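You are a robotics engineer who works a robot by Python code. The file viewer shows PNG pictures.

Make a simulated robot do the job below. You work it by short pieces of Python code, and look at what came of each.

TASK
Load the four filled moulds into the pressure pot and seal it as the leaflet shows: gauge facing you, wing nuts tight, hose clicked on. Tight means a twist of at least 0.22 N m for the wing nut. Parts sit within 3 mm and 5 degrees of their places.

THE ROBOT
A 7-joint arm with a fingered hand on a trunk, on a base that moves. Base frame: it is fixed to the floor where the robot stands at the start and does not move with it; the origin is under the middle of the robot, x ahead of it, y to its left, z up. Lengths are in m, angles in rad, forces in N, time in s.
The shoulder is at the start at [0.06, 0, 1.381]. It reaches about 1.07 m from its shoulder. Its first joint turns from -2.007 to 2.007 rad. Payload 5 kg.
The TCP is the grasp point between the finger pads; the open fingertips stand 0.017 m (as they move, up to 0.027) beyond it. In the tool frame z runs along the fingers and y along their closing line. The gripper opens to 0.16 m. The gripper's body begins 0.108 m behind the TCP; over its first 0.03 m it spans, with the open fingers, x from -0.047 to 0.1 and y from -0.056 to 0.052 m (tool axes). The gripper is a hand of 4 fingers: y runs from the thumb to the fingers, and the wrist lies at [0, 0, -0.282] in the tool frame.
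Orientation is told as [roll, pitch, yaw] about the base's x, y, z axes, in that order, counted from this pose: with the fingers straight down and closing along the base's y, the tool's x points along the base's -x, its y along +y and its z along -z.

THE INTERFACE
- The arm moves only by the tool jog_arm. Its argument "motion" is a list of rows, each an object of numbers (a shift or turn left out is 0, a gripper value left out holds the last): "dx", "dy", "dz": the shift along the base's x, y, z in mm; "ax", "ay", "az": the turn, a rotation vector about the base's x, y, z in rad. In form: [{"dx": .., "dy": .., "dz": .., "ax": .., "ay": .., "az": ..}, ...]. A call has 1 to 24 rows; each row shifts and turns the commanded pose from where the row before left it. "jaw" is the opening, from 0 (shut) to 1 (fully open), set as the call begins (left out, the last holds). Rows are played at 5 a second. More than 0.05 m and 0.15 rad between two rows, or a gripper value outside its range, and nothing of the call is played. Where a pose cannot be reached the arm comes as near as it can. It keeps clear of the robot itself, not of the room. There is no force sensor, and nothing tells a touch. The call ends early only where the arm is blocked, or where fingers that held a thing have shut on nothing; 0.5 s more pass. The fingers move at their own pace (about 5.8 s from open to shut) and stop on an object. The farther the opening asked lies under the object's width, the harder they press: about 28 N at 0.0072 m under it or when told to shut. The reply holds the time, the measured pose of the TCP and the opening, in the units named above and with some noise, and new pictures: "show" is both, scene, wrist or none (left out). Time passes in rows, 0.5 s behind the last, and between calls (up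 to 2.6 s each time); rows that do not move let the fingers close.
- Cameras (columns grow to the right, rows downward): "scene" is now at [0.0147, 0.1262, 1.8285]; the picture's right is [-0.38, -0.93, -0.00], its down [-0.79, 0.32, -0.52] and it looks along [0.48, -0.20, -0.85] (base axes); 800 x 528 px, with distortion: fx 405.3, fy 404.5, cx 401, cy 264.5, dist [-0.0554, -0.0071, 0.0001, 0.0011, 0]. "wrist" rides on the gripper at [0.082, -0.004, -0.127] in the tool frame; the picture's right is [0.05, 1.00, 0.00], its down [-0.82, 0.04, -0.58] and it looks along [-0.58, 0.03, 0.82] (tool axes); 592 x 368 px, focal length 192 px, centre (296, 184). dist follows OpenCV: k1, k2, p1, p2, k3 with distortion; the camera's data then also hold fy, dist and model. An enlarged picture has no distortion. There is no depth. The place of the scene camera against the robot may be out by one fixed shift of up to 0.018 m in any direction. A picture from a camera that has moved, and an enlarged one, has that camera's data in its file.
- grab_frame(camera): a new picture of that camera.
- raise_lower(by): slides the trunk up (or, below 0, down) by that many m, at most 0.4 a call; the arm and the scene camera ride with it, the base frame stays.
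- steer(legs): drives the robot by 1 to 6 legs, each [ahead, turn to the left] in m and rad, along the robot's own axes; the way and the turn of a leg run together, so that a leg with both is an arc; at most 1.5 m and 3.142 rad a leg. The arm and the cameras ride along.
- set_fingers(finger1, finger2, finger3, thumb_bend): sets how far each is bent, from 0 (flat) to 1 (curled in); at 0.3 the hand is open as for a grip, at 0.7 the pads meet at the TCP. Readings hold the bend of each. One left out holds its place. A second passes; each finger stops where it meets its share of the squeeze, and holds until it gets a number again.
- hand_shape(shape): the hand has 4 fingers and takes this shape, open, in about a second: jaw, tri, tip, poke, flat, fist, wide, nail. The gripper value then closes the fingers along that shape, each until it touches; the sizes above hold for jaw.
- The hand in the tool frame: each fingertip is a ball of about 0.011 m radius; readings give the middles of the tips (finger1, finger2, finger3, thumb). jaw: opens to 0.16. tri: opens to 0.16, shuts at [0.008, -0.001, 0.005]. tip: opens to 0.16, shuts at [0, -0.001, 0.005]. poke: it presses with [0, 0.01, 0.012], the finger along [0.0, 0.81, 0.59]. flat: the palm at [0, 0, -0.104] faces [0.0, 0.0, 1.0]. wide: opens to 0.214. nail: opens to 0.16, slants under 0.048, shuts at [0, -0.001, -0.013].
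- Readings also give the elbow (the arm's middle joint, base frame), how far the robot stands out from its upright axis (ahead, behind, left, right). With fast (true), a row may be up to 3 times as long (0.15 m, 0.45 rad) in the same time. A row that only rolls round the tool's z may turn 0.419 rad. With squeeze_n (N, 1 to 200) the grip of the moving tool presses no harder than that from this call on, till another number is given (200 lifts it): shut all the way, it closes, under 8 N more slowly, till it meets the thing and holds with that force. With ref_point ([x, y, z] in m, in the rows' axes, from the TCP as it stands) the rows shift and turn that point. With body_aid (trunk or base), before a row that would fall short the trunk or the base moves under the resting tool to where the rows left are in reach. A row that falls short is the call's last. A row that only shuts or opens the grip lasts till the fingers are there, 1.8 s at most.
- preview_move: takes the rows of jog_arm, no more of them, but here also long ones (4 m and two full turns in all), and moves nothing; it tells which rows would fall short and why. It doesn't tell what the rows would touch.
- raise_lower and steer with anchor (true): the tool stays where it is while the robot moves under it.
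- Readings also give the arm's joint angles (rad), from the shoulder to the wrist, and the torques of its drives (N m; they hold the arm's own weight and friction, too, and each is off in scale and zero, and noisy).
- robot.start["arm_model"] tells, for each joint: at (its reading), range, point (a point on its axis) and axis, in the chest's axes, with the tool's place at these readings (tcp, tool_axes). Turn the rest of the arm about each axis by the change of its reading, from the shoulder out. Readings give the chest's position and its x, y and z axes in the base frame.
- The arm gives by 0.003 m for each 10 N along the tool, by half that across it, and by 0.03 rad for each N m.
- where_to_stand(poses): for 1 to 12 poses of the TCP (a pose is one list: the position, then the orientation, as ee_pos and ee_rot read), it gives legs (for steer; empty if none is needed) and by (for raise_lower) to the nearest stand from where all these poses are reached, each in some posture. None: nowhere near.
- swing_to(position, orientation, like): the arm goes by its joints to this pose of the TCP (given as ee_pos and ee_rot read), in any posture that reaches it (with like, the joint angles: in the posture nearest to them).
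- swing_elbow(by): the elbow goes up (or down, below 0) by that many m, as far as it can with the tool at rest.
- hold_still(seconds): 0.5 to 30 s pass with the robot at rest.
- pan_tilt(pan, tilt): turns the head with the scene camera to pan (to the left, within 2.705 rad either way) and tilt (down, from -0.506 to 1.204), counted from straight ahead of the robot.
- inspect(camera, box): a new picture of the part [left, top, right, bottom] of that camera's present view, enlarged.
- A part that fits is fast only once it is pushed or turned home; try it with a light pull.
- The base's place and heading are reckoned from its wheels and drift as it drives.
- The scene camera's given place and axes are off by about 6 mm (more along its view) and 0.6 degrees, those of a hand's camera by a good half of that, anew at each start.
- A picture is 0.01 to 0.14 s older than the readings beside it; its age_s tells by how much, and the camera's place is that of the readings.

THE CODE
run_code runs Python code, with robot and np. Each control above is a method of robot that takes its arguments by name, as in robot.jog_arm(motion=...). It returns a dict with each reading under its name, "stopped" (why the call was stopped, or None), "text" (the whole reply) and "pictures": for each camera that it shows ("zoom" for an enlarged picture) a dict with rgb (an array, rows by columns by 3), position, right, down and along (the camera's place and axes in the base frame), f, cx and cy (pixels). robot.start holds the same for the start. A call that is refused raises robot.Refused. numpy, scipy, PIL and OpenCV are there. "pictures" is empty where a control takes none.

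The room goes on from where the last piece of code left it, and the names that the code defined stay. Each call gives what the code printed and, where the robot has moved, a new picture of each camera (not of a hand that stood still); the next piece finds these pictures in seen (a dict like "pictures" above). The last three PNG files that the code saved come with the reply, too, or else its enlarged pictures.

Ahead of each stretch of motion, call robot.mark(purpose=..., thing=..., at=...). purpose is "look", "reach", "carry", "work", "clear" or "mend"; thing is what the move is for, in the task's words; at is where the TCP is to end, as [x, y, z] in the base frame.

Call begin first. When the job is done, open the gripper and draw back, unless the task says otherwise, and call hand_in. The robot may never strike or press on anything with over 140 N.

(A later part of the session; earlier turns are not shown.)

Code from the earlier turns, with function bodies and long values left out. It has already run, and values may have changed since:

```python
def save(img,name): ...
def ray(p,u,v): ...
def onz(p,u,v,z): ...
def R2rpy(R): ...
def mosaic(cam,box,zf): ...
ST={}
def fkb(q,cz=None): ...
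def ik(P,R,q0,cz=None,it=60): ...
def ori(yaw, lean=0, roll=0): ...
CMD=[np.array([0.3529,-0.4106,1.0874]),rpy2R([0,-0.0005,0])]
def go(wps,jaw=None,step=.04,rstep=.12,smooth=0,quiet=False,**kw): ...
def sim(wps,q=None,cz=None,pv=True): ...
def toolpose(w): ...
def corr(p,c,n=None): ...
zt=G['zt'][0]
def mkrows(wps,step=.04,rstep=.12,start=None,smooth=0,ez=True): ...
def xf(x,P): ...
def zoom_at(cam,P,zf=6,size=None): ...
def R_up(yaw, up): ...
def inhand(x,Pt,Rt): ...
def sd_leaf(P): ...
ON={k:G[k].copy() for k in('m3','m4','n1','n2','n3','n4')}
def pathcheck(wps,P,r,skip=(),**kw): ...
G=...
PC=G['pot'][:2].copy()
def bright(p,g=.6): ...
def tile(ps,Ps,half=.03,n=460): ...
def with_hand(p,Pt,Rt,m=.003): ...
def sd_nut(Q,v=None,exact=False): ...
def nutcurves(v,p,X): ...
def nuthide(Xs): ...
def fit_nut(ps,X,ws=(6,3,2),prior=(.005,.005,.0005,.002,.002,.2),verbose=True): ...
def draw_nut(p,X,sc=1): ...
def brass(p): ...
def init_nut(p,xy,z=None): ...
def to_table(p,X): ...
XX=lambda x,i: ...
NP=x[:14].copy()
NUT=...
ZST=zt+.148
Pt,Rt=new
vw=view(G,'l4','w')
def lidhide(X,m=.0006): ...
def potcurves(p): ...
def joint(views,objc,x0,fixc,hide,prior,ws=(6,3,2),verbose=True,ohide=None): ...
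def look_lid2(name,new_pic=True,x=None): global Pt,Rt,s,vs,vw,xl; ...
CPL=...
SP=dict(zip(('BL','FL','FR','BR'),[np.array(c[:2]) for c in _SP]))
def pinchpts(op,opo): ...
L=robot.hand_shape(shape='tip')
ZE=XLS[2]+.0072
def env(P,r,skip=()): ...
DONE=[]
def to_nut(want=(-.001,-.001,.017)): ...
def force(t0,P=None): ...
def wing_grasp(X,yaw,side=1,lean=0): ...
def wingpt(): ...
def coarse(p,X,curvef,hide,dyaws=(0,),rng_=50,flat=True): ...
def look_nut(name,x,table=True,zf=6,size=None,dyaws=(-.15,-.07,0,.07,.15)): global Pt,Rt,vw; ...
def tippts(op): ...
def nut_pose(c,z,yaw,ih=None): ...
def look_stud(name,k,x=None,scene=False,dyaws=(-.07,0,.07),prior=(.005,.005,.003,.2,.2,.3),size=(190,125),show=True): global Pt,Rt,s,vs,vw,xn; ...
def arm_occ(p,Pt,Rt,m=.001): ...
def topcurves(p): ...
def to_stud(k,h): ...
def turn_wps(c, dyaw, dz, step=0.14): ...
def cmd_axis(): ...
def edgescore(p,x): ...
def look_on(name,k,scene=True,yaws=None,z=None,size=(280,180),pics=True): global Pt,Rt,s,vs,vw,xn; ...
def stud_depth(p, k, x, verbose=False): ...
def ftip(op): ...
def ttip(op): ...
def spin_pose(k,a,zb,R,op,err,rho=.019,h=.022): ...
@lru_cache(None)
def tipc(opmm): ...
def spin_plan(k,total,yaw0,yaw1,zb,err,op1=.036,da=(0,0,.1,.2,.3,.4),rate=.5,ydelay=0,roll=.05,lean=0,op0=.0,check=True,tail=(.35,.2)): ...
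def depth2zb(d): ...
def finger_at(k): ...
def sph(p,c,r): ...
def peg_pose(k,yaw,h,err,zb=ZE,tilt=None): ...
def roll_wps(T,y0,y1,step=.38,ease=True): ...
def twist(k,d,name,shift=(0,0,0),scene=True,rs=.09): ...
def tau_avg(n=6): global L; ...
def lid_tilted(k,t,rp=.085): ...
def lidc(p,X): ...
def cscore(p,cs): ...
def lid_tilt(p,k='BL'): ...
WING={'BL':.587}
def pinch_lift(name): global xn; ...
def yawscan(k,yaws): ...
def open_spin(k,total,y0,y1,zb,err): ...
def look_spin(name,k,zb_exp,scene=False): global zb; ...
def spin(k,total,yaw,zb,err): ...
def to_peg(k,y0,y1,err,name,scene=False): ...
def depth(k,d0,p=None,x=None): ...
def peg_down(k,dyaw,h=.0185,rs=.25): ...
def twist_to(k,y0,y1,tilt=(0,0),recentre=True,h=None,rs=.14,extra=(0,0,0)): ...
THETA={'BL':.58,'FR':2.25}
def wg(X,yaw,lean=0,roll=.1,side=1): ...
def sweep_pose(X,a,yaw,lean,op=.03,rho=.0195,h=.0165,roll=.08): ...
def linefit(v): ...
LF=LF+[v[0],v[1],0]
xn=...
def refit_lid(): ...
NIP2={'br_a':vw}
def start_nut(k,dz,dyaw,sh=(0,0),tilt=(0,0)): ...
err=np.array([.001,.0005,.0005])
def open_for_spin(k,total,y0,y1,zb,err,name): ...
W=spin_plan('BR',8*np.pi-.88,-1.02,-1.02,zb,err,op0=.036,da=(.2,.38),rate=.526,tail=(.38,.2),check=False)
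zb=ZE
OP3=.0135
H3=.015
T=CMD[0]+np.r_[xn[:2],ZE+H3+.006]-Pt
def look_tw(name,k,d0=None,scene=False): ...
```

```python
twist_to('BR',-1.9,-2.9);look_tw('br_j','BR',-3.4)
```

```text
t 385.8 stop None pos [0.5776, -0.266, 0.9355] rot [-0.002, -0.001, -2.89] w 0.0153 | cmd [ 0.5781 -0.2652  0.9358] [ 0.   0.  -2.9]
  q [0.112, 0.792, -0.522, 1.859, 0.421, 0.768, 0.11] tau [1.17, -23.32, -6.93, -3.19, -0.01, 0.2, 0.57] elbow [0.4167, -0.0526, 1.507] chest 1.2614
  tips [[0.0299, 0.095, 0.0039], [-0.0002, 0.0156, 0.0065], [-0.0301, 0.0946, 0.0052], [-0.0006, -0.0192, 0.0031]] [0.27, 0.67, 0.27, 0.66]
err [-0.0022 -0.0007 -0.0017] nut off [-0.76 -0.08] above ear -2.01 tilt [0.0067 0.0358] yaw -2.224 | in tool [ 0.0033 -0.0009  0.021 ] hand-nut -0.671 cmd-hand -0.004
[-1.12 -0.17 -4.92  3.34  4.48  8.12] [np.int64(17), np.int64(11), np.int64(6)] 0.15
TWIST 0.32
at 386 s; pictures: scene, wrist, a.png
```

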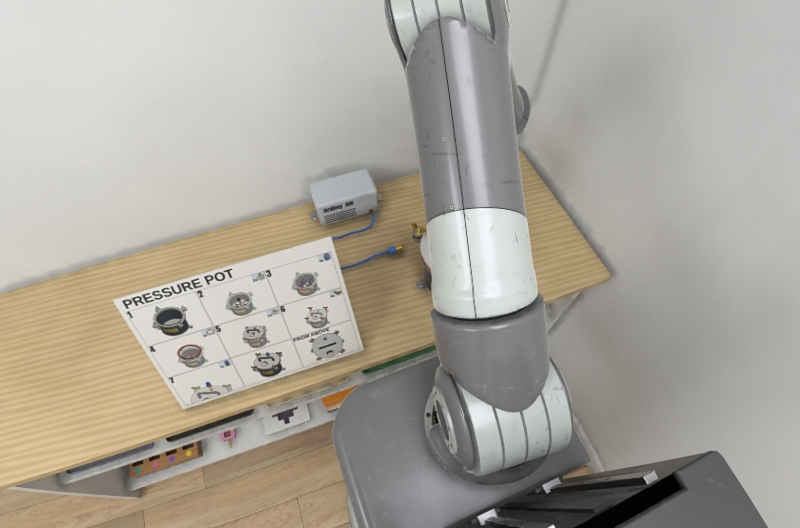

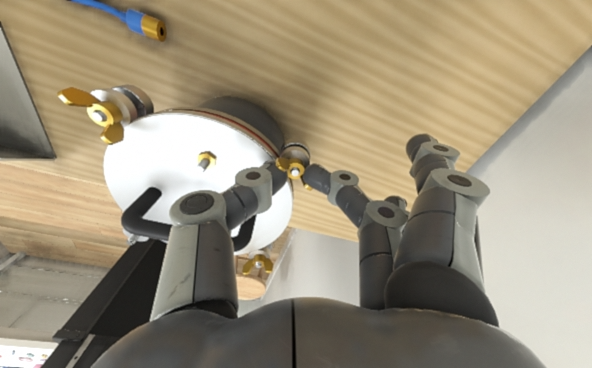

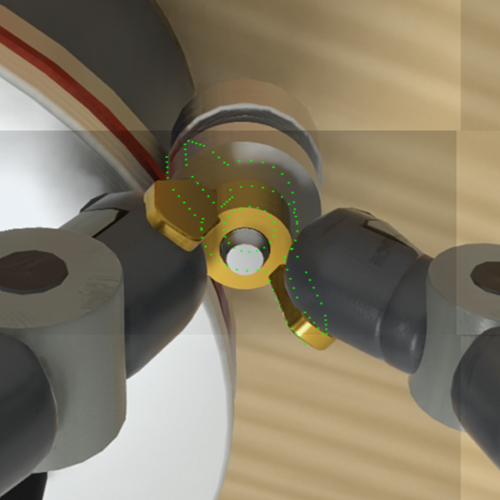

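```python
def look_loc(name,k,lags=np.arange(.5,1.5,.06),d0=-3.4,yaw=None):
    global vw,Pt,Rt,xn
    ref=robot.grab_frame(camera='wrist')['pictures']['wrist'];Pt,Rt=toolpose(ref);x=np.r_[SP[k],depth2zb(d0/1000),0,0,R2rpy(Rt)[2] if yaw is None else yaw]
    vw=with_hand(zoom_at('wrist',xf(x,[0,0,.01]),6,(98,70)),Pt,Rt,.0005)
    x=coarse(vw,x,lambda p,x:nutcurves(NP,p,x),lambda x:nuthide([x]),lags,30);xn=fit_nut([vw],x,ws=(6,4,3,2),prior=(.003,.003,.001,.005,.005,.1),verbose=False)
    print('err',Pt-CMD[0],'nut',((xn[:3]-[*SP[k],ZE])*1000).round(1),'yaw %.3f'%xn[5],'in tool',Rt.T@(xn[:3]-Pt),'lag %.3f'%((xn[5]-R2rpy(Rt)[2])%np.pi));ST[name]=dict(v=vw,xn=xn,T=(Pt,Rt));depth(k,d0)
    save(tile([draw_nut(vw,xn)],[[*SP[k],ZE+.015]],.04,500),'a.png');print('TWIST',round(L['joint torques'][6]-.245,2))
look_loc('br_j','BR')
twist_to('BR',-2.9,-3.5);look_loc('br_k','BR',d0=-3.5)
```

```text
err [-0.001  -0.0008 -0.0004] nut [-2.4 -0.2  0.4] yaw -1.956 in tool [ 0.0005 -0.0013  0.0198] lag 0.932
[ 0.11  0.04 -3.24  3.    4.25  7.96] [np.int64(40), np.int64(37), np.int64(32)] 0.03
TWIST 0.32
t 387.3 stop None pos [0.5765, -0.265, 0.9378] rot [0.003, 0.007, 2.805] w 0.0148 | cmd [ 0.5783 -0.2643  0.9358] [0.     0.     2.7832]
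  q [0.0, 0.84, -0.663, 1.866, 0.564, 0.826, 0.569] tau [-0.42, -24.09, -7.59, -4.56, 1.4, 0.25, 0.88] elbow [0.43, -0.0231, 1.4942] chest 1.262
  tips [[0.0299, 0.0964, 0.0039], [0.0003, 0.0172, 0.0059], [-0.0297, 0.096, 0.0038], [-0.0003, -0.0205, 0.0042]] [0.25, 0.67, 0.26, 0.66]
err [ 0.0012 -0.0009  0.0007] nut [ 0.9 -0.2  1.4] yaw 3.798 in tool [ 0.0006 -0.0012  0.02  ] lag 0.990
[ 0.16 -0.04 -3.26  2.98  4.22  7.95] [np.int64(40), np.int64(39), np.int64(34)] 0.04
TWIST 0.64
at 387 s; pictures: scene, wrist, a.png
```

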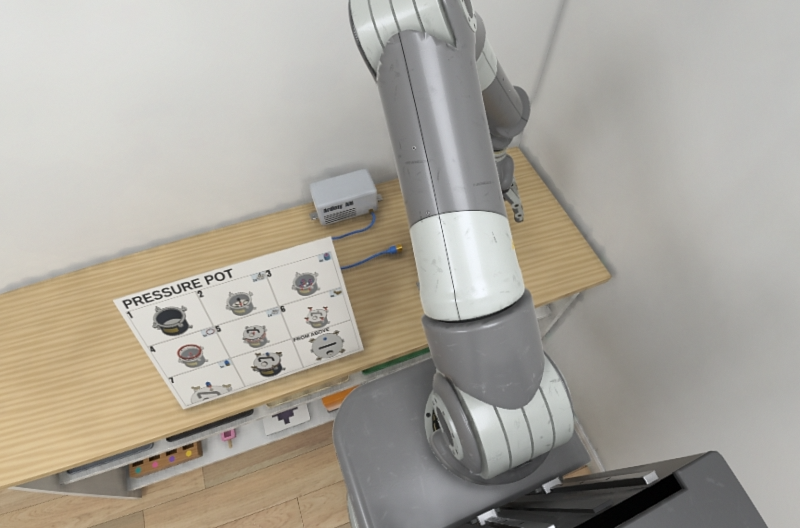

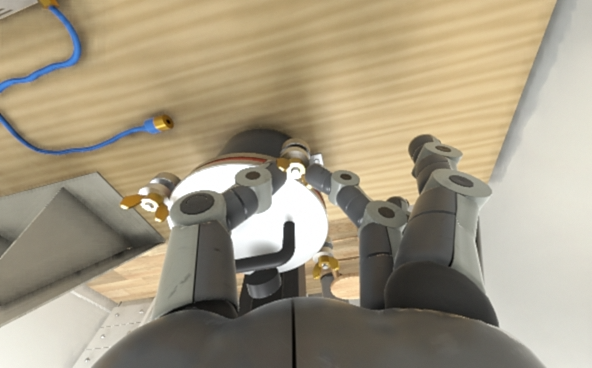

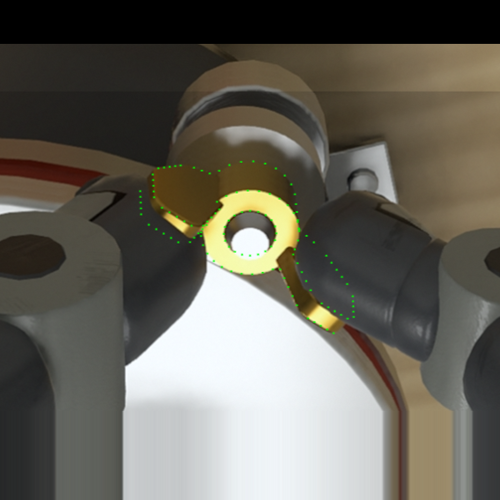

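```python
DONE.append('BR');WING['BR']=-2.485;THETA['BR']=2.4;X4=NUT['n4'];Ph,rh=tipc(24)
for yaw in(-.49,-3.63):
    for lean in(0,.08,-.08):
        T,R=wg(X4,yaw,lean);print(yaw,lean,env(Ph@R.T+T,rh,('n4',))[:3],env(Ph@R.T+T+[0,0,.1],rh,('n4',))[:1])
P36,r36=tipc(36);q0=np.array(L['joint angles'])
for yaw in(-.7,-.75,-.8,-.85,-4.15,-4.2,-4.25,-4.3):
    R=ori(yaw,0,.05);PP=[spin_pose('FL',a,ZE,R,.036,np.zeros(3))[0] for a in np.arange(0,6.28,.4)];c=sorted(sum([env(P36@R.T+T,r36,('studFL','earFL','pot'))[:1] for T in PP],[]))[0]
    qs=[.3,.4,0,2.3,0,.3,-1.5-yaw];print(yaw,c,max(ik(T,R,qs,None)[0][3] for T in PP).round(2))
```

```text
-0.49 0 [(2, 'table'), (34, 'leaf'), (79, 'hose')] [(14, 'leaf')]
-0.49 0.08 [(2, 'table'), (15, 'leaf'), (81, 'hose')] [(6, 'leaf')]
-0.49 -0.08 [(2, 'table'), (54, 'leaf'), (78, 'hose')] [(25, 'leaf')]
-3.63 0 [(2, 'table'), (12, 'leaf'), (39, 'hose')] [(37, 'leaf')]
-3.63 0.08 [(2, 'table'), (14, 'leaf'), (37, 'hose')] [(45, 'leaf')]
-3.63 -0.08 [(2, 'table'), (10, 'leaf'), (40, 'hose')] [(25, 'leaf')]
-0.7 (12, 'gauge') 2.54
-0.75 (15, 'gauge') 2.55
-0.8 (14, 'handle') 2.55
-0.85 (11, 'handle') 2.56
-4.15 (15, 'gauge') 2.43
-4.2 (18, 'gauge') 2.42
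-4.25 (19, 'handle') 2.42
-4.3 (16, 'handle') 2.41
at 387 s; pictures: none, as the robot has not moved
```

```python
Tg,Rg=wg(X4,-3.632,.04)
def armclear(q):
    J=fkb(q,None)[2];P=np.linspace(J[3],J[5],15);return round(float((sd_leaf(P)-.075).min())*1000)
W=[(CMD[0]+[0,0,.002],ori(-3.25),.008),(CMD[0]+[0,0,.03],ori(-3.25),.008),([.63,-.19,1.01],ori(-3.4),.03),([.69,.05,.97],ori(-3.55,.03,.05),.04),(Tg+[.02,-.04,.11],Rg,.035),(Tg+[0,0,.035],Rg,.025)]
rows,Ps,Rr=mkrows(W,rstep=.1,smooth=1);q=L['joint angles'];sim(W)
for T_,R_ in list(zip(Ps,Rr))+[(Tg,Rg)]: q,e=ik(T_,R_,q,None);print(env(Ph@R_.T+T_,rh,('earBR',))[0],armclear(q),end=' | ')
```

```text
[ 0.5783 -0.2643  0.9378] q [ 0.04  0.82 -0.61  1.86  0.5   0.81  0.4 ] err 0.0000 elbow [ 0.424 -0.035  1.502]
[ 0.5783 -0.2643  0.9658] q [ 0.01  0.77 -0.65  1.86  0.45  0.86  0.41] err 0.0000 elbow [ 0.412 -0.028  1.517]
[ 0.63 -0.19  1.01] q [-0.21  0.75 -0.74  1.81  0.39  1.    0.71] err 0.0000 elbow [0.403 0.032 1.527]
[0.69 0.05 0.97] q [-0.64  0.92 -0.76  1.65  0.42  1.09  1.29] err 0.0000 elbow [0.397 0.172 1.474]
[0.6777 0.246  0.9117] q [-0.9   1.13 -0.75  1.42  0.45  1.2   1.69] err 0.0000 elbow [0.367 0.266 1.403]
[0.6577 0.286  0.8367] q [-0.93  1.25 -0.7   1.37  0.54  1.11  1.77] err 0.0000 elbow [0.366 0.287 1.354]
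every row is in reach
fingertips at the last pose, as now bent (base frame): [[0.639, 0.188, 0.841], [0.649, 0.271, 0.833], [0.586, 0.216, 0.844], [0.667, 0.304, 0.831]]
(-9, 'studBR') 305 | (-8, 'studBR') 307 | (-8, 'studBR') 308 | (-8, 'studBR') 310 | (-7, 'studBR') 313 | (-2, 'studBR') 317 | (5, 'studBR') 320 | (13, 'studBR') 321 | (23, 'studBR') 317 | (34, 'studBR') 310 | (50, 'studBR') 305 | (55, 'studBR') 296 | (54, 'studBR') 276 | (59, 'nipple') 252 | (54, 'studBL') 230 | (40, 'studBL') 211 | (36, 'studBL') 196 | (48, 'studBL') 185 | (63, 'studBL') 177 | (81, 'leaf') 170 | (68, 'leaf') 161 | (64, 'leaf') 152 | (63, 'leaf') 142 | (60, 'leaf') 133 | (59, 'leaf') 122 | (57, 'leaf') 106 | (51, 'leaf') 89 | (36, 'n4') 73 | (24, 'n4') 62 | (19, 'n4') 57 | (16, 'n4') 54 | (-6, 'n4') 28 |
at 387 s; pictures: scene, wrist
```

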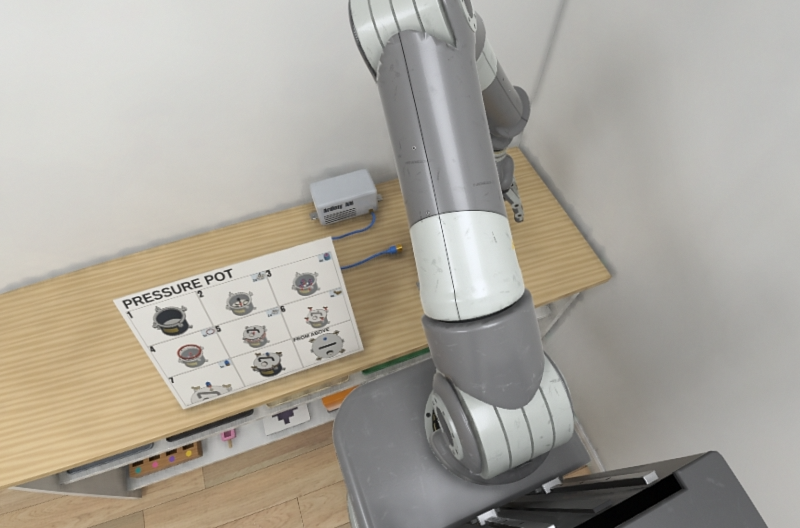

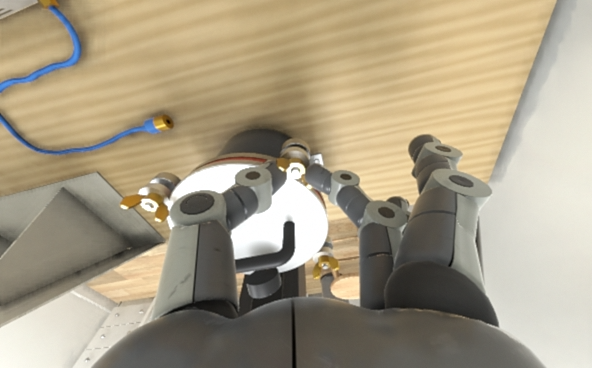

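```python
robot.mark(purpose='clear',thing='wing nut',at=(CMD[0]+[0,0,.03]).tolist())
go([(CMD[0].copy(),ori(-3.3)),(CMD[0]+[0,0,.012],ori(-3.25),.005)],jaw=.024/.16,rstep=.05,step=1)
robot.mark(purpose='reach',thing='wing nut',at=Tg.tolist())
go([(W[1][0],W[1][1],.01)]+W[2:],rstep=.1,smooth=1)
xn=look_nut('n4h',X4);print(wingpt())
z=zoom_at('scene',[.58,.25,1.05],3);save(z['rgb'],'b.png')
```

```text
t 389.0 stop None pos [0.5779, -0.2656, 0.9478] rot [-0.001, 0.001, 3.029] w 0.0234 | cmd [ 0.5783 -0.2643  0.9478] [0.     0.     3.0332]
  q [0.037, 0.799, -0.621, 1.862, 0.482, 0.826, 0.4] tau [-0.78, -24.0, -6.5, -6.45, 0.26, -0.2, 0.24] elbow [0.419, -0.0338, 1.5091] chest 1.262
  tips [[0.0299, 0.1228, -0.0135], [0.0001, 0.0215, 0.0069], [-0.0295, 0.1228, -0.0125], [0.0003, -0.0239, 0.0036]] [0.03, 0.64, 0.04, 0.64]
t 394.8 stop None pos [0.6592, 0.288, 0.8375] rot [0.098, -0.039, 2.656] w 0.0235 | cmd [0.6577 0.286  0.8367] [ 0.1    -0.04    2.6512]
  q [-0.935, 1.248, -0.7, 1.368, 0.538, 1.108, 1.772] tau [-0.39, -29.61, -9.47, -4.9, 0.29, -0.18, 0.26] elbow [0.3674, 0.2857, 1.3547] chest 1.2591
  tips [[0.0295, 0.1241, -0.0151], [0.0007, 0.0217, 0.0052], [-0.0299, 0.1247, -0.015], [0.0003, -0.0239, 0.0036]] [0.02, 0.64, 0.02, 0.64]
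nut [ 0.6714  0.2815  0.7804 -0.0024  0.0024 -0.487 ] 123 85 sd [0.0002 0.0001 0.0003 0.0028 0.0038 0.0017]
err [0.0023 0.0017 0.001 ] nut base in tool [ 0.0151 -0.0055  0.0565] up [-0.0372  0.0956 -0.9947] delta 0.0
[ 0.0003 -0.0028  0.0358]
at 395 s; pictures: scene, wrist, a.png, b.png
```

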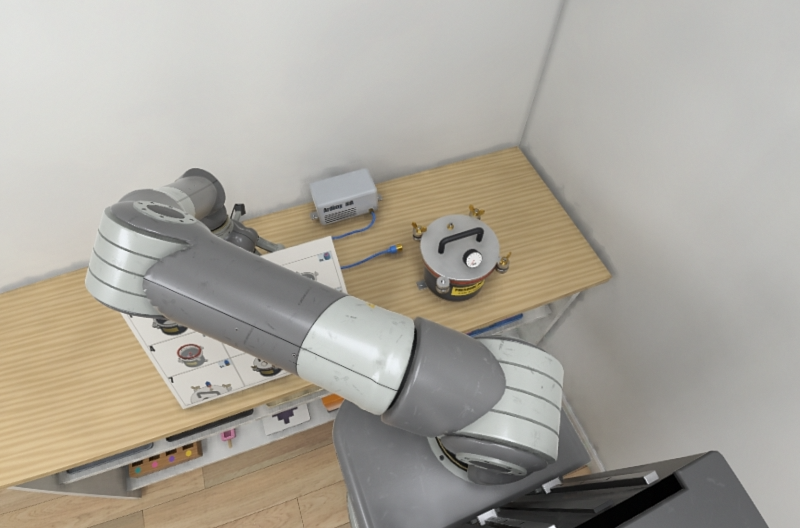

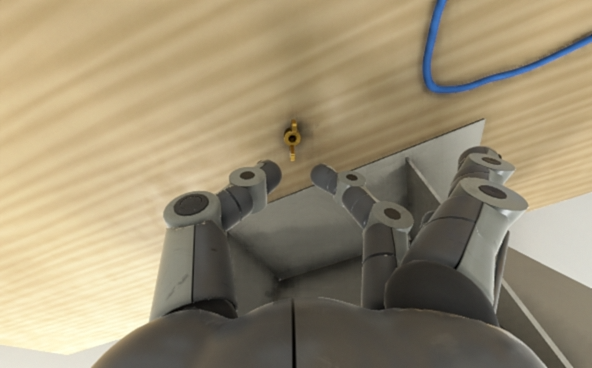

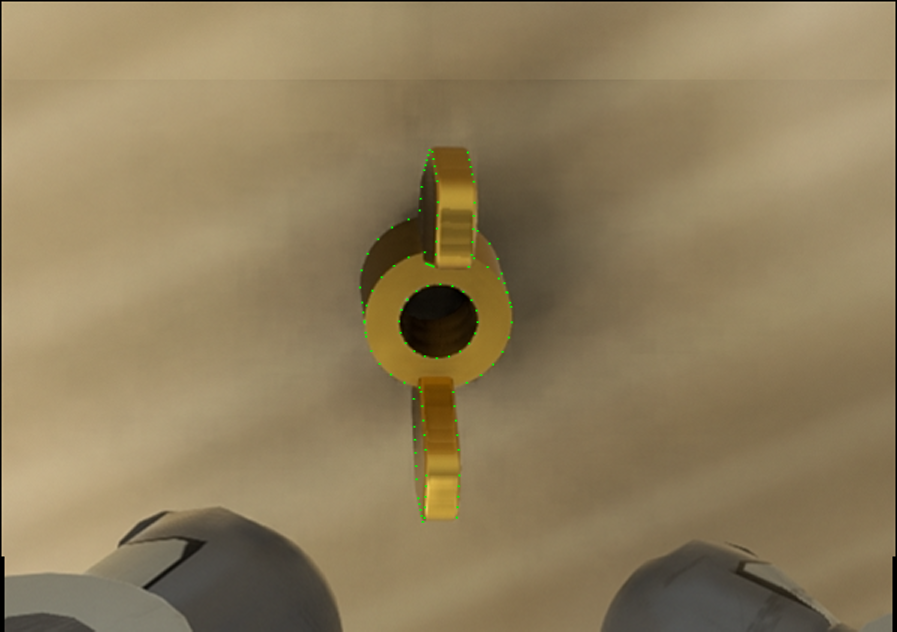

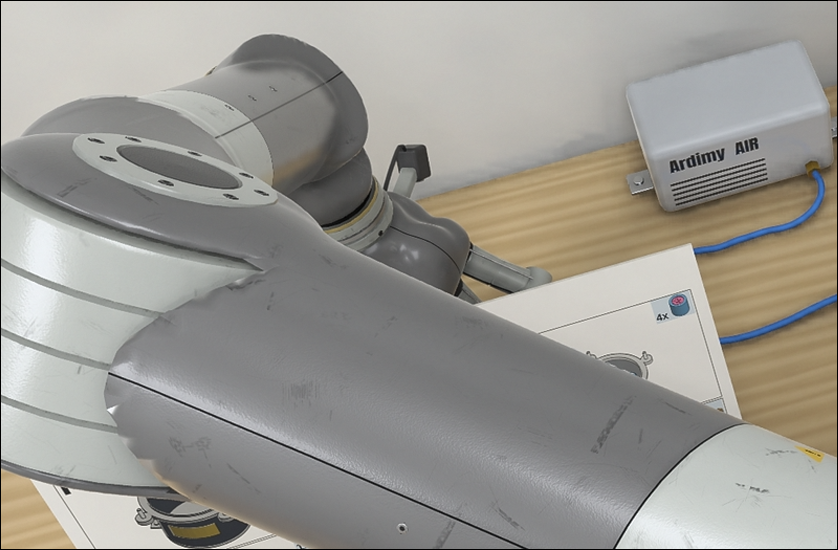

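```python
w=corr(mosaic('wrist',(200,90,592,368),3),G['cw']);ref=corr(robot.grab_frame(camera='wrist')['pictures']['wrist'],G['cw'])
for uv in[(408,158),(485,119),(270,201),(228,236),(278,280),(360,260),(412,210)]: print(uv,onz(ref,*uv,zt+.003))
T=CMD[0]+Rt@wingpt();print((Ph@Rt.T+T)[[17,35,53,71,90+17,90+53]])
save(bright(w['rgb']) if False else w['rgb'],'a.png')
XLS=refit_lid();NIP2['s']=zoom_at('scene',[.563,-.19,.925]);CPL['s4']=zoom_at('scene',[.629,-.075,zt+.01]);POTV=zoom_at('scene',[*PC,ZE]);save(POTV['rgb'],'b.png')
```

```text
(408, 158) [0.5844 0.1729 0.7833]
(485, 119) [0.5942 0.0917 0.7833]
(270, 201) [0.6056 0.3436 0.7833]
(228, 236) [0.5767 0.4283 0.7833]
(278, 280) [0.4201 0.4312 0.7833]
(360, 260) [0.3952 0.2741 0.7833]
(412, 210) [0.4862 0.1742 0.7833]
[[0.6265 0.1629 0.8272]
 [0.6453 0.2651 0.7971]
 [0.5735 0.1909 0.8295]
 [0.6676 0.3076 0.7943]
 [0.6378 0.1861 0.8062]
 [0.5848 0.2141 0.8085]]
joint n [(337, 60)] inl 348 sd [0.0002 0.0001 0.0003 0.0009 0.0007 0.0005] cams [-0.0003  0.0003  0.0007  0.0001 -0.     -0.0001]
lid [ 0.5087 -0.1876  0.9079  0.0015 -0.0004 -0.0244] shift [ 1.4  0.5 -0.1  1.5 -0.4  2.5]
at 395 s; pictures: a.png, c.png, b.png
```

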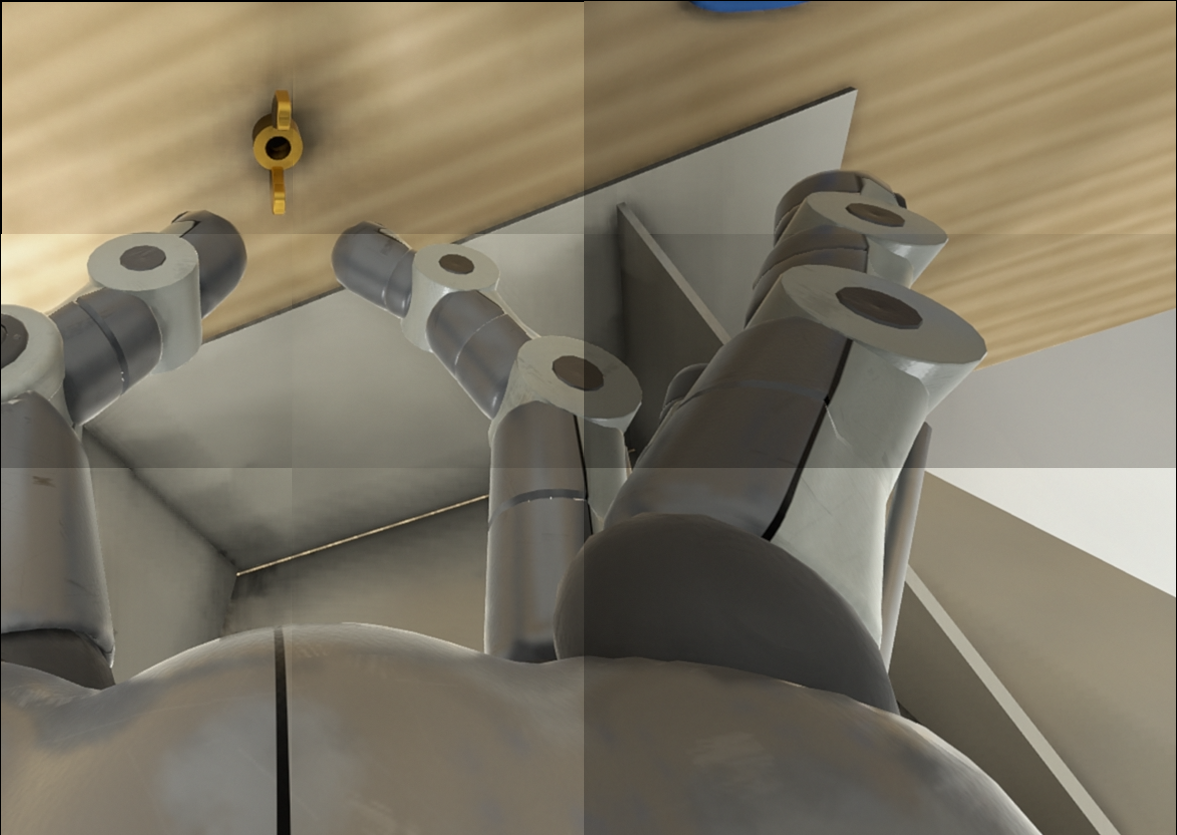

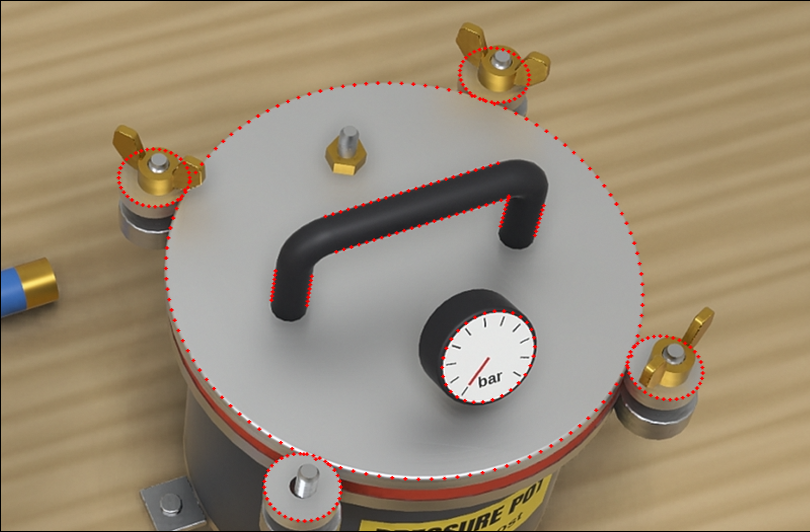

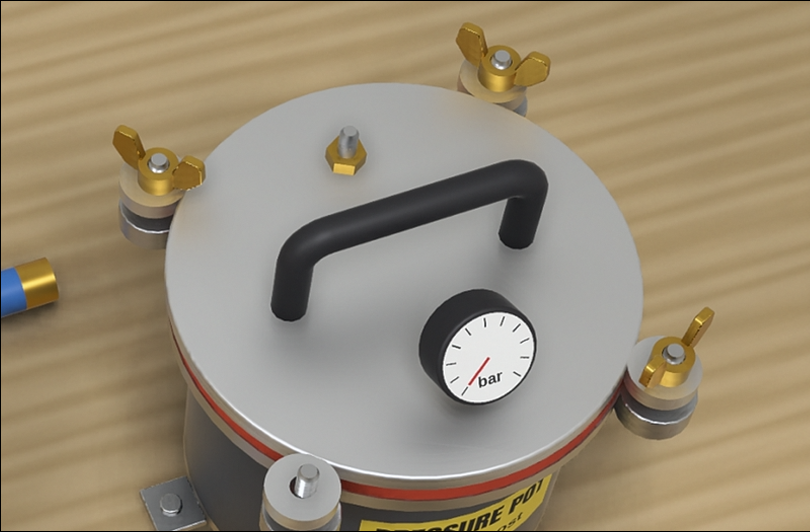

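```python
o,d=ray(w,1097,828);GT=o+d*(.175-o[1])/d[1];GB=np.array([.586,.173,zt+.003]);print(GT)
sd_leaf0=sd_leaf
def sd_gusset(P,y0):
    e=(GT-GB)[[0,2]];e/=np.linalg.norm(e);n=np.array([e[1],-e[0]]);return np.hypot(np.maximum((P[:,[0,2]]-GB[[0,2]])@n,0),P[:,1]-y0)-.003
def sd_leaf(P): return np.minimum(sd_leaf0(P),np.where((P[:,0]>LF[0]+.576*(P[:,2]-zt)),np.minimum(sd_gusset(P,.174),sd_gusset(P,.43)),1))
for dy in(0,-.06,-.1,-.14):
    T,R=wg(xn,-3.629+dy,.04);print(dy,env(Ph@R.T+T,rh,('n4',))[:3],round((sd_gusset(Ph@R.T+T,.174)-rh).min()*1000))
```

```text
[0.5293 0.175  0.9559]
0 [(2, 'table'), (5, 'leaf'), (39, 'hose')] 5
-0.06 [(2, 'table'), (11, 'leaf'), (42, 'hose')] 11
-0.1 [(2, 'table'), (13, 'leaf'), (45, 'hose')] 15
-0.14 [(2, 'table'), (13, 'leaf'), (47, 'hose')] 19
at 395 s; pictures: none, as the robot has not moved
```

```python
e4=Pt-CMD[0];T,R=wg(xn,-3.629-.09,.04);T=T-e4+[0,0,.0012]
go([(CMD[0]*.6+T*.4,R,.007),(T+[0,0,.006],None,.008),(T,None,.003)],jaw=.018/.16)
xn=look_nut('n4g',xn);print(wingpt())
```

```text
t 396.5 stop None pos [0.6568, 0.287, 0.8028] rot [0.101, -0.039, 2.566] w 0.0166 | cmd [0.6569 0.2869 0.802 ] [ 0.1    -0.04    2.5642]
  q [-0.922, 1.314, -0.689, 1.333, 0.592, 1.086, 1.852] tau [-0.34, -30.76, -9.76, -4.06, 0.29, -0.08, 0.21] elbow [0.3701, 0.2893, 1.3284] chest 1.2591
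  tips [[0.0297, 0.1252, -0.0153], [-0.0003, 0.019, 0.0058], [-0.0299, 0.1247, -0.015], [0.0, -0.0208, 0.0044]] [0.01, 0.66, 0.01, 0.66]
nut [ 0.6709  0.281   0.78   -0.0017  0.0017 -0.4798] 119 91 sd [0.0001 0.0001 0.0002 0.0024 0.0033 0.0015]
err [ 0.0009 -0.0008  0.001 ] nut base in tool [ 0.0146 -0.0051  0.022 ] up [-0.0381  0.0978 -0.9945] delta -0.095
[-0.0002 -0.0008  0.0015]
at 396 s; pictures: scene, wrist, a.png
```

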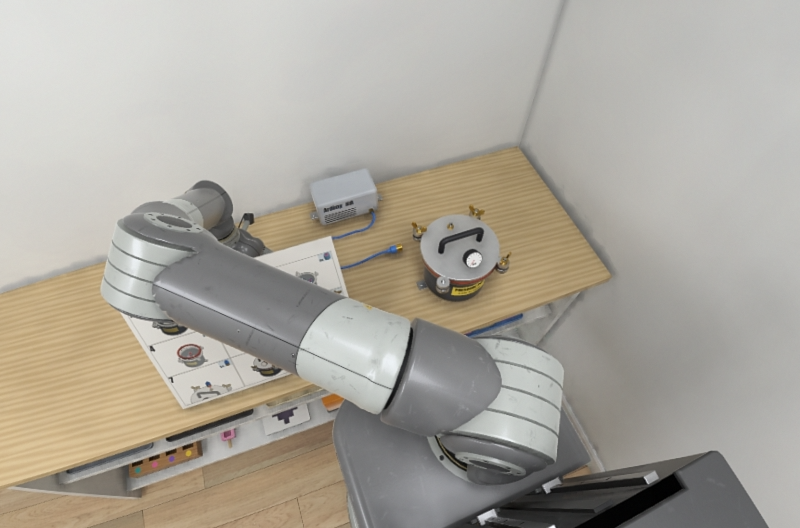

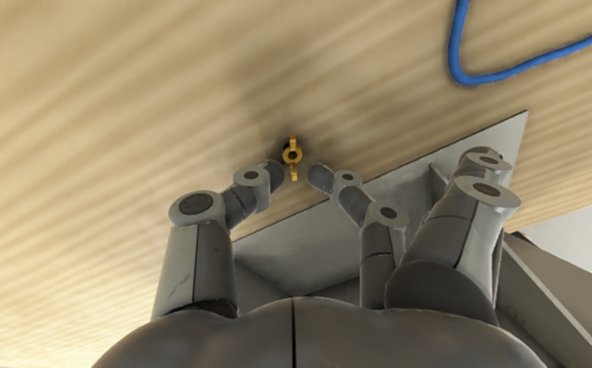

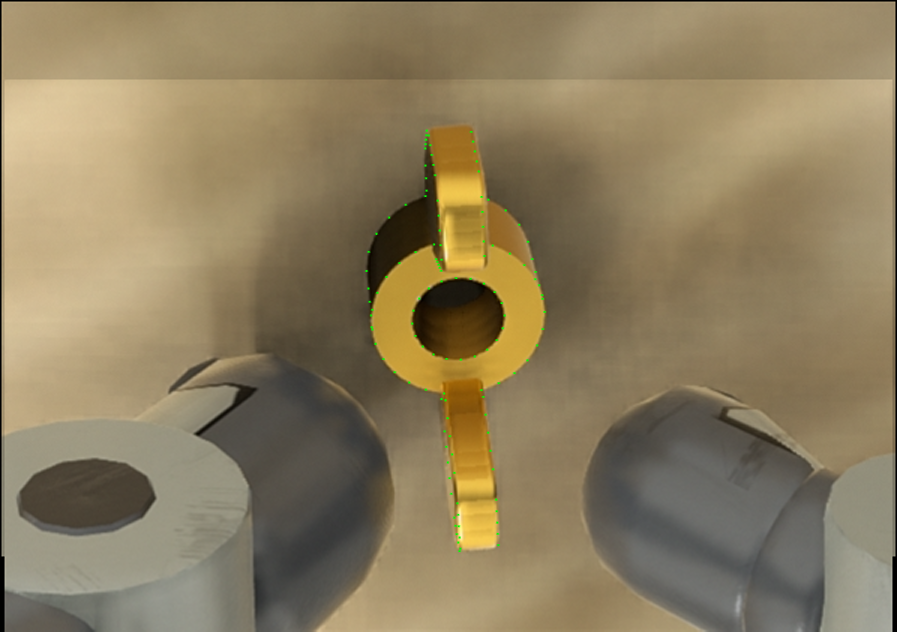

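```python
T=CMD[0]+Rt@[0,-.0015,.0008];go([(T,None)]*6,jaw=0,squeeze_n=7);xn=look_nut('n4c',xn);print(wingpt())
if np.linalg.norm(wingpt())<.003 and L['gripper_width']<.005:
    robot.mark(purpose='carry',thing='wing nut',at=nut_pose(SP['FL'],ZE+.005,-3.6)[0].tolist())
    W=[(CMD[0]+[.001,0,.006],None,.003),(CMD[0]+[.01,0,.03],None,.008)];pathcheck(W,*tipc(2),skip=('n4','table'));go(W)
    xn=look_nut('n4l',None,table=False);print(wingpt());ihn=inhand(xn,Pt,Rt);Ph,rh=tipc(2);yawscan('FL',np.arange(-3.3,-4.7,-.1))
```

```text
t 398.1 stop None pos [0.6585, 0.2893, 0.8023] rot [0.101, -0.039, 2.566] w 0.0 | cmd [0.6577 0.2881 0.801 ] [ 0.1    -0.04    2.5642]
  q [-0.922, 1.319, -0.689, 1.325, 0.592, 1.087, 1.855] tau [-0.75, -30.56, -9.74, -4.2, 0.15, -0.03, 0.22] elbow [0.3729, 0.2906, 1.3281] chest 1.2591
  tips [[0.0291, 0.1088, -0.0031], [0.0001, 0.0105, 0.0071], [-0.0304, 0.1099, -0.0036], [0.0, -0.0117, 0.004]] [0.16, 0.7, 0.14, 0.7]
nut [ 0.6713  0.2813  0.7803  0.0194  0.0006 -0.5516] 84 63 sd [0.0002 0.0001 0.0003 0.0037 0.0027 0.0026]
err [0.0016 0.0001 0.0005] nut base in tool [ 0.0147 -0.0029  0.0206] up [-0.0279  0.1163 -0.9928] delta -0.025
[-0.      0.0006 -0.0002]
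8 [(13, 'leaf', 0), (44, 'hose', 0), (115, 'wallB', 7), (142, 'comp', 0), (214, 'cpl', 0), (263, 'earBL', 6)]
t 400.0 stop None pos [0.668, 0.2883, 0.8311] rot [0.099, -0.039, 2.564] w 0.0 | cmd [0.6677 0.2881 0.831 ] [ 0.1    -0.04    2.5642]
  q [-0.918, 1.279, -0.71, 1.321, 0.548, 1.138, 1.847] tau [0.62, -29.86, -10.1, -4.71, 0.06, -0.02, 0.2] elbow [0.3723, 0.2863, 1.3422] chest 1.2591
  tips [[0.0296, 0.0956, 0.0049], [0.0001, 0.0105, 0.0071], [-0.0299, 0.0959, 0.0044], [0.0, -0.0117, 0.004]] [0.26, 0.7, 0.26, 0.7]
nut [ 0.6804  0.2812  0.8097  0.0303  0.0004 -0.5476] 84 59 sd [0.0002 0.0001 0.0003 0.0039 0.0053 0.0024]
err [ 0.0009 -0.0001  0.0004] nut base in tool [ 0.0144 -0.0029  0.021 ] up [-0.0206  0.1249 -0.992 ] delta -0.029
[-0.0002  0.0008  0.0002]
FL -3.3:-2g -3.4:6g -3.5:14g -3.6:23g -3.7:31g -3.8:39g -3.9:46g -4.0:49g -4.1:52g -4.2:54g -4.3:50h -4.4:46h -4.5:41h -4.6:36h -4.7:31h
at 400 s; pictures: scene, wrist, a.png
```

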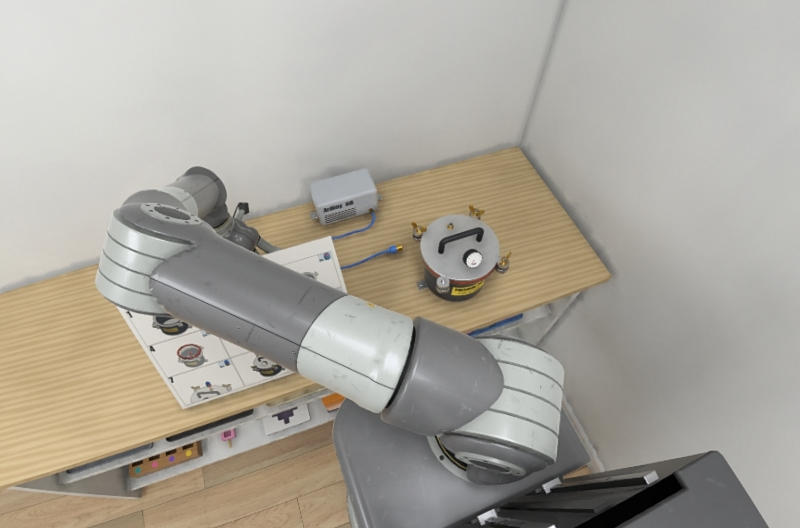

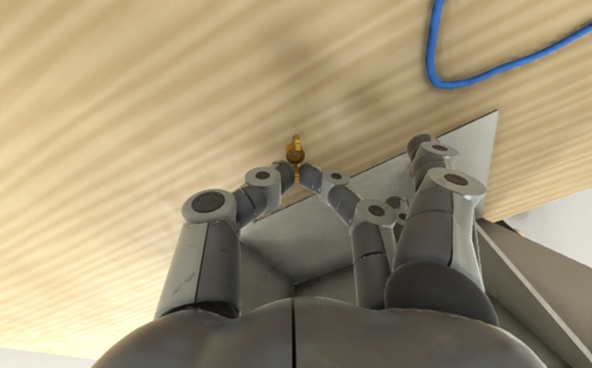

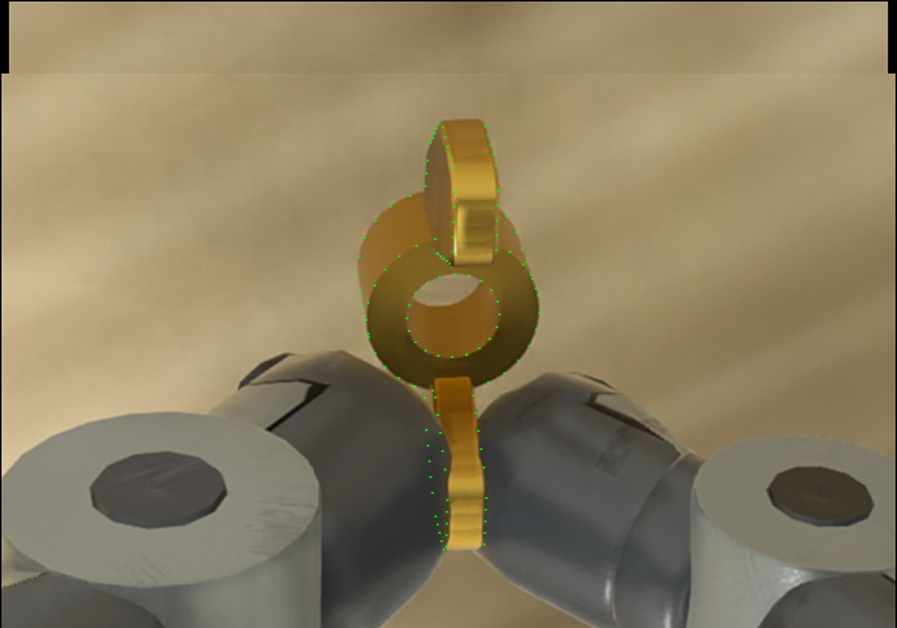

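```python
ON.pop('n4');NUT.pop('n4');ihn=(ihn[0],np.array([-.022,.12,-.99]));T,R=nut_pose(SP['FL'],ZST+.007,-3.6);Ru=lambda y:R_up(y,ihn[1])
W=[([.705,.25,.91],Ru(-3.7),.03),([.69,.04,.985],Ru(-3.65),.04),([.6,-.06,1.01],Ru(-3.65),.04),([.46,-.09,1.01],Ru(-3.7),.035),(T+[0,.003,.025],Ru(-3.65),.02),(T,R,.012)]
Pn=np.vstack([Ph,ihn[0]+[0,0,-.01]]);rn=np.r_[rh,.02];sim(W);rows,Ps,Rr=mkrows(W,rstep=.14,smooth=2);q=L['joint angles'];print(len(rows))
for T_,R_ in zip(Ps,Rr): q,e=ik(T_,R_,q,None);print(env(Pn@R_.T+T_,rn,('studFL',))[0],armclear(q),q[3].round(2),end=' | ')
```

```text
[0.705 0.25  0.91 ] q [-0.86  1.19 -0.77  1.29  0.41  1.28  1.77] err 0.0000 elbow [0.381 0.263 1.378]
[0.69  0.04  0.985] q [-0.68  0.94 -0.83  1.62  0.35  1.17  1.4 ] err 0.0000 elbow [0.393 0.183 1.467]
[ 0.6  -0.06  1.01] q [-0.64  0.74 -0.9   1.95  0.35  1.    1.24] err 0.0000 elbow [0.361 0.143 1.529]
[ 0.46 -0.09  1.01] q [-0.75  0.52 -1.03  2.36  0.38  0.75  1.22] err 0.0000 elbow [0.296 0.119 1.585]
[ 0.423  -0.1038  0.9818] q [-0.64  0.51 -0.95  2.46  0.49  0.59  1.1 ] err 0.0000 elbow [0.306 0.099 1.586]
[ 0.423  -0.1068  0.9568] q [-0.53  0.55 -0.82  2.46  0.59  0.5   1.  ] err 0.0000 elbow [0.329 0.089 1.575]
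every row is in reach
fingertips at the last pose, as now bent (base frame): [[0.407, -0.205, 0.963], [0.418, -0.116, 0.952], [0.354, -0.179, 0.966], [0.428, -0.096, 0.952]]
27
(17, 'leaf') 55 1.32 | (21, 'leaf') 74 1.31 | (33, 'leaf') 94 1.31 | (47, 'leaf') 112 1.31 | (61, 'leaf') 129 1.32 | (74, 'leaf') 142 1.38 | (73, 'leaf') 152 1.44 | (67, 'leaf') 164 1.5 | (69, 'leaf') 173 1.55 | (82, 'leaf') 180 1.59 | (80, 'studBL') 188 1.64 | (65, 'studBL') 190 1.72 | (61, 'studBL') 192 1.8 | (61, 'handle') 196 1.88 | (47, 'handle') 201 1.96 | (46, 'handle') 203 2.04 | (44, 'handle') 205 2.12 | (45, 'handle') 208 2.2 | (40, 'handle') 213 2.28 | (40, 'gauge') 218 2.34 | (41, 'gauge') 220 2.39 | (42, 'gauge') 219 2.43 | (35, 'earFL') 217 2.45 | (27, 'earFL') 214 2.46 | (20, 'earFL') 210 2.46 | (15, 'earFL') 206 2.46 | (12, 'earFL') 204 2.46 | (10, 'earFL') 203 2.46 |
at 400 s; pictures: scene, wrist
```

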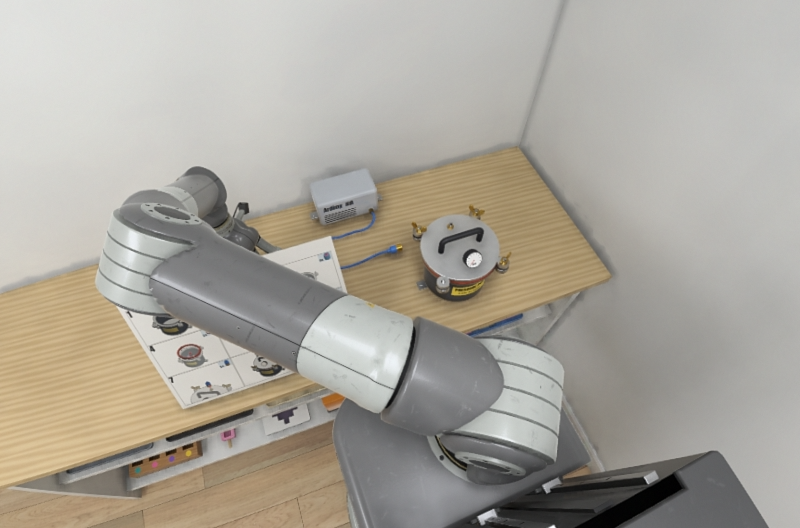

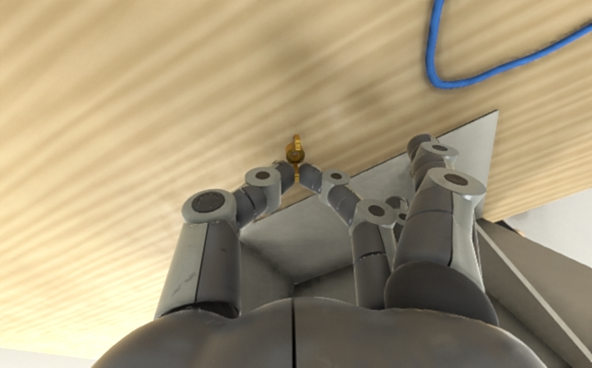

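```python
go(W,rstep=.14,smooth=2)
look_stud('fl_a','FL',scene=False,size=(280,180))
```

```text
t 406.3 stop None pos [0.4228, -0.1064, 0.956] rot [0.118, -0.022, 2.679] w 0.0 | cmd [ 0.423  -0.1068  0.9568] [ 0.1203 -0.022   2.6819]
  q [-0.536, 0.557, -0.829, 2.468, 0.618, 0.503, 0.979] tau [-0.39, -14.7, -4.08, -2.62, 0.12, -0.18, 0.15] elbow [0.3335, 0.0918, 1.5758] chest 1.2604
  tips [[0.0298, 0.0951, 0.0054], [0.0001, 0.0105, 0.0071], [-0.0297, 0.095, 0.0044], [-0.0007, -0.0122, 0.0037]] [0.27, 0.7, 0.27, 0.7]
joint n [(92, 80)] inl 127 sd [0.0002 0.0001 0.0004 0.0034 0.0058 0.0024] cams [ 0.0001 -0.0008  0.0026  0.0046 -0.0096 -0.0006]
err [ 0.0014 -0.0012  0.0008] nut off (mm) vs stud top [ 1.99 -1.16  8.22] above ear 21.34 tilt [-0.0124 -0.0021] yaw -0.445 
 in tool [ 0.0148 -0.0031  0.0207] up [-0.0228  0.1023 -0.9945] delta -0.019
at 406 s; pictures: scene, wrist, a.png, b.png
```

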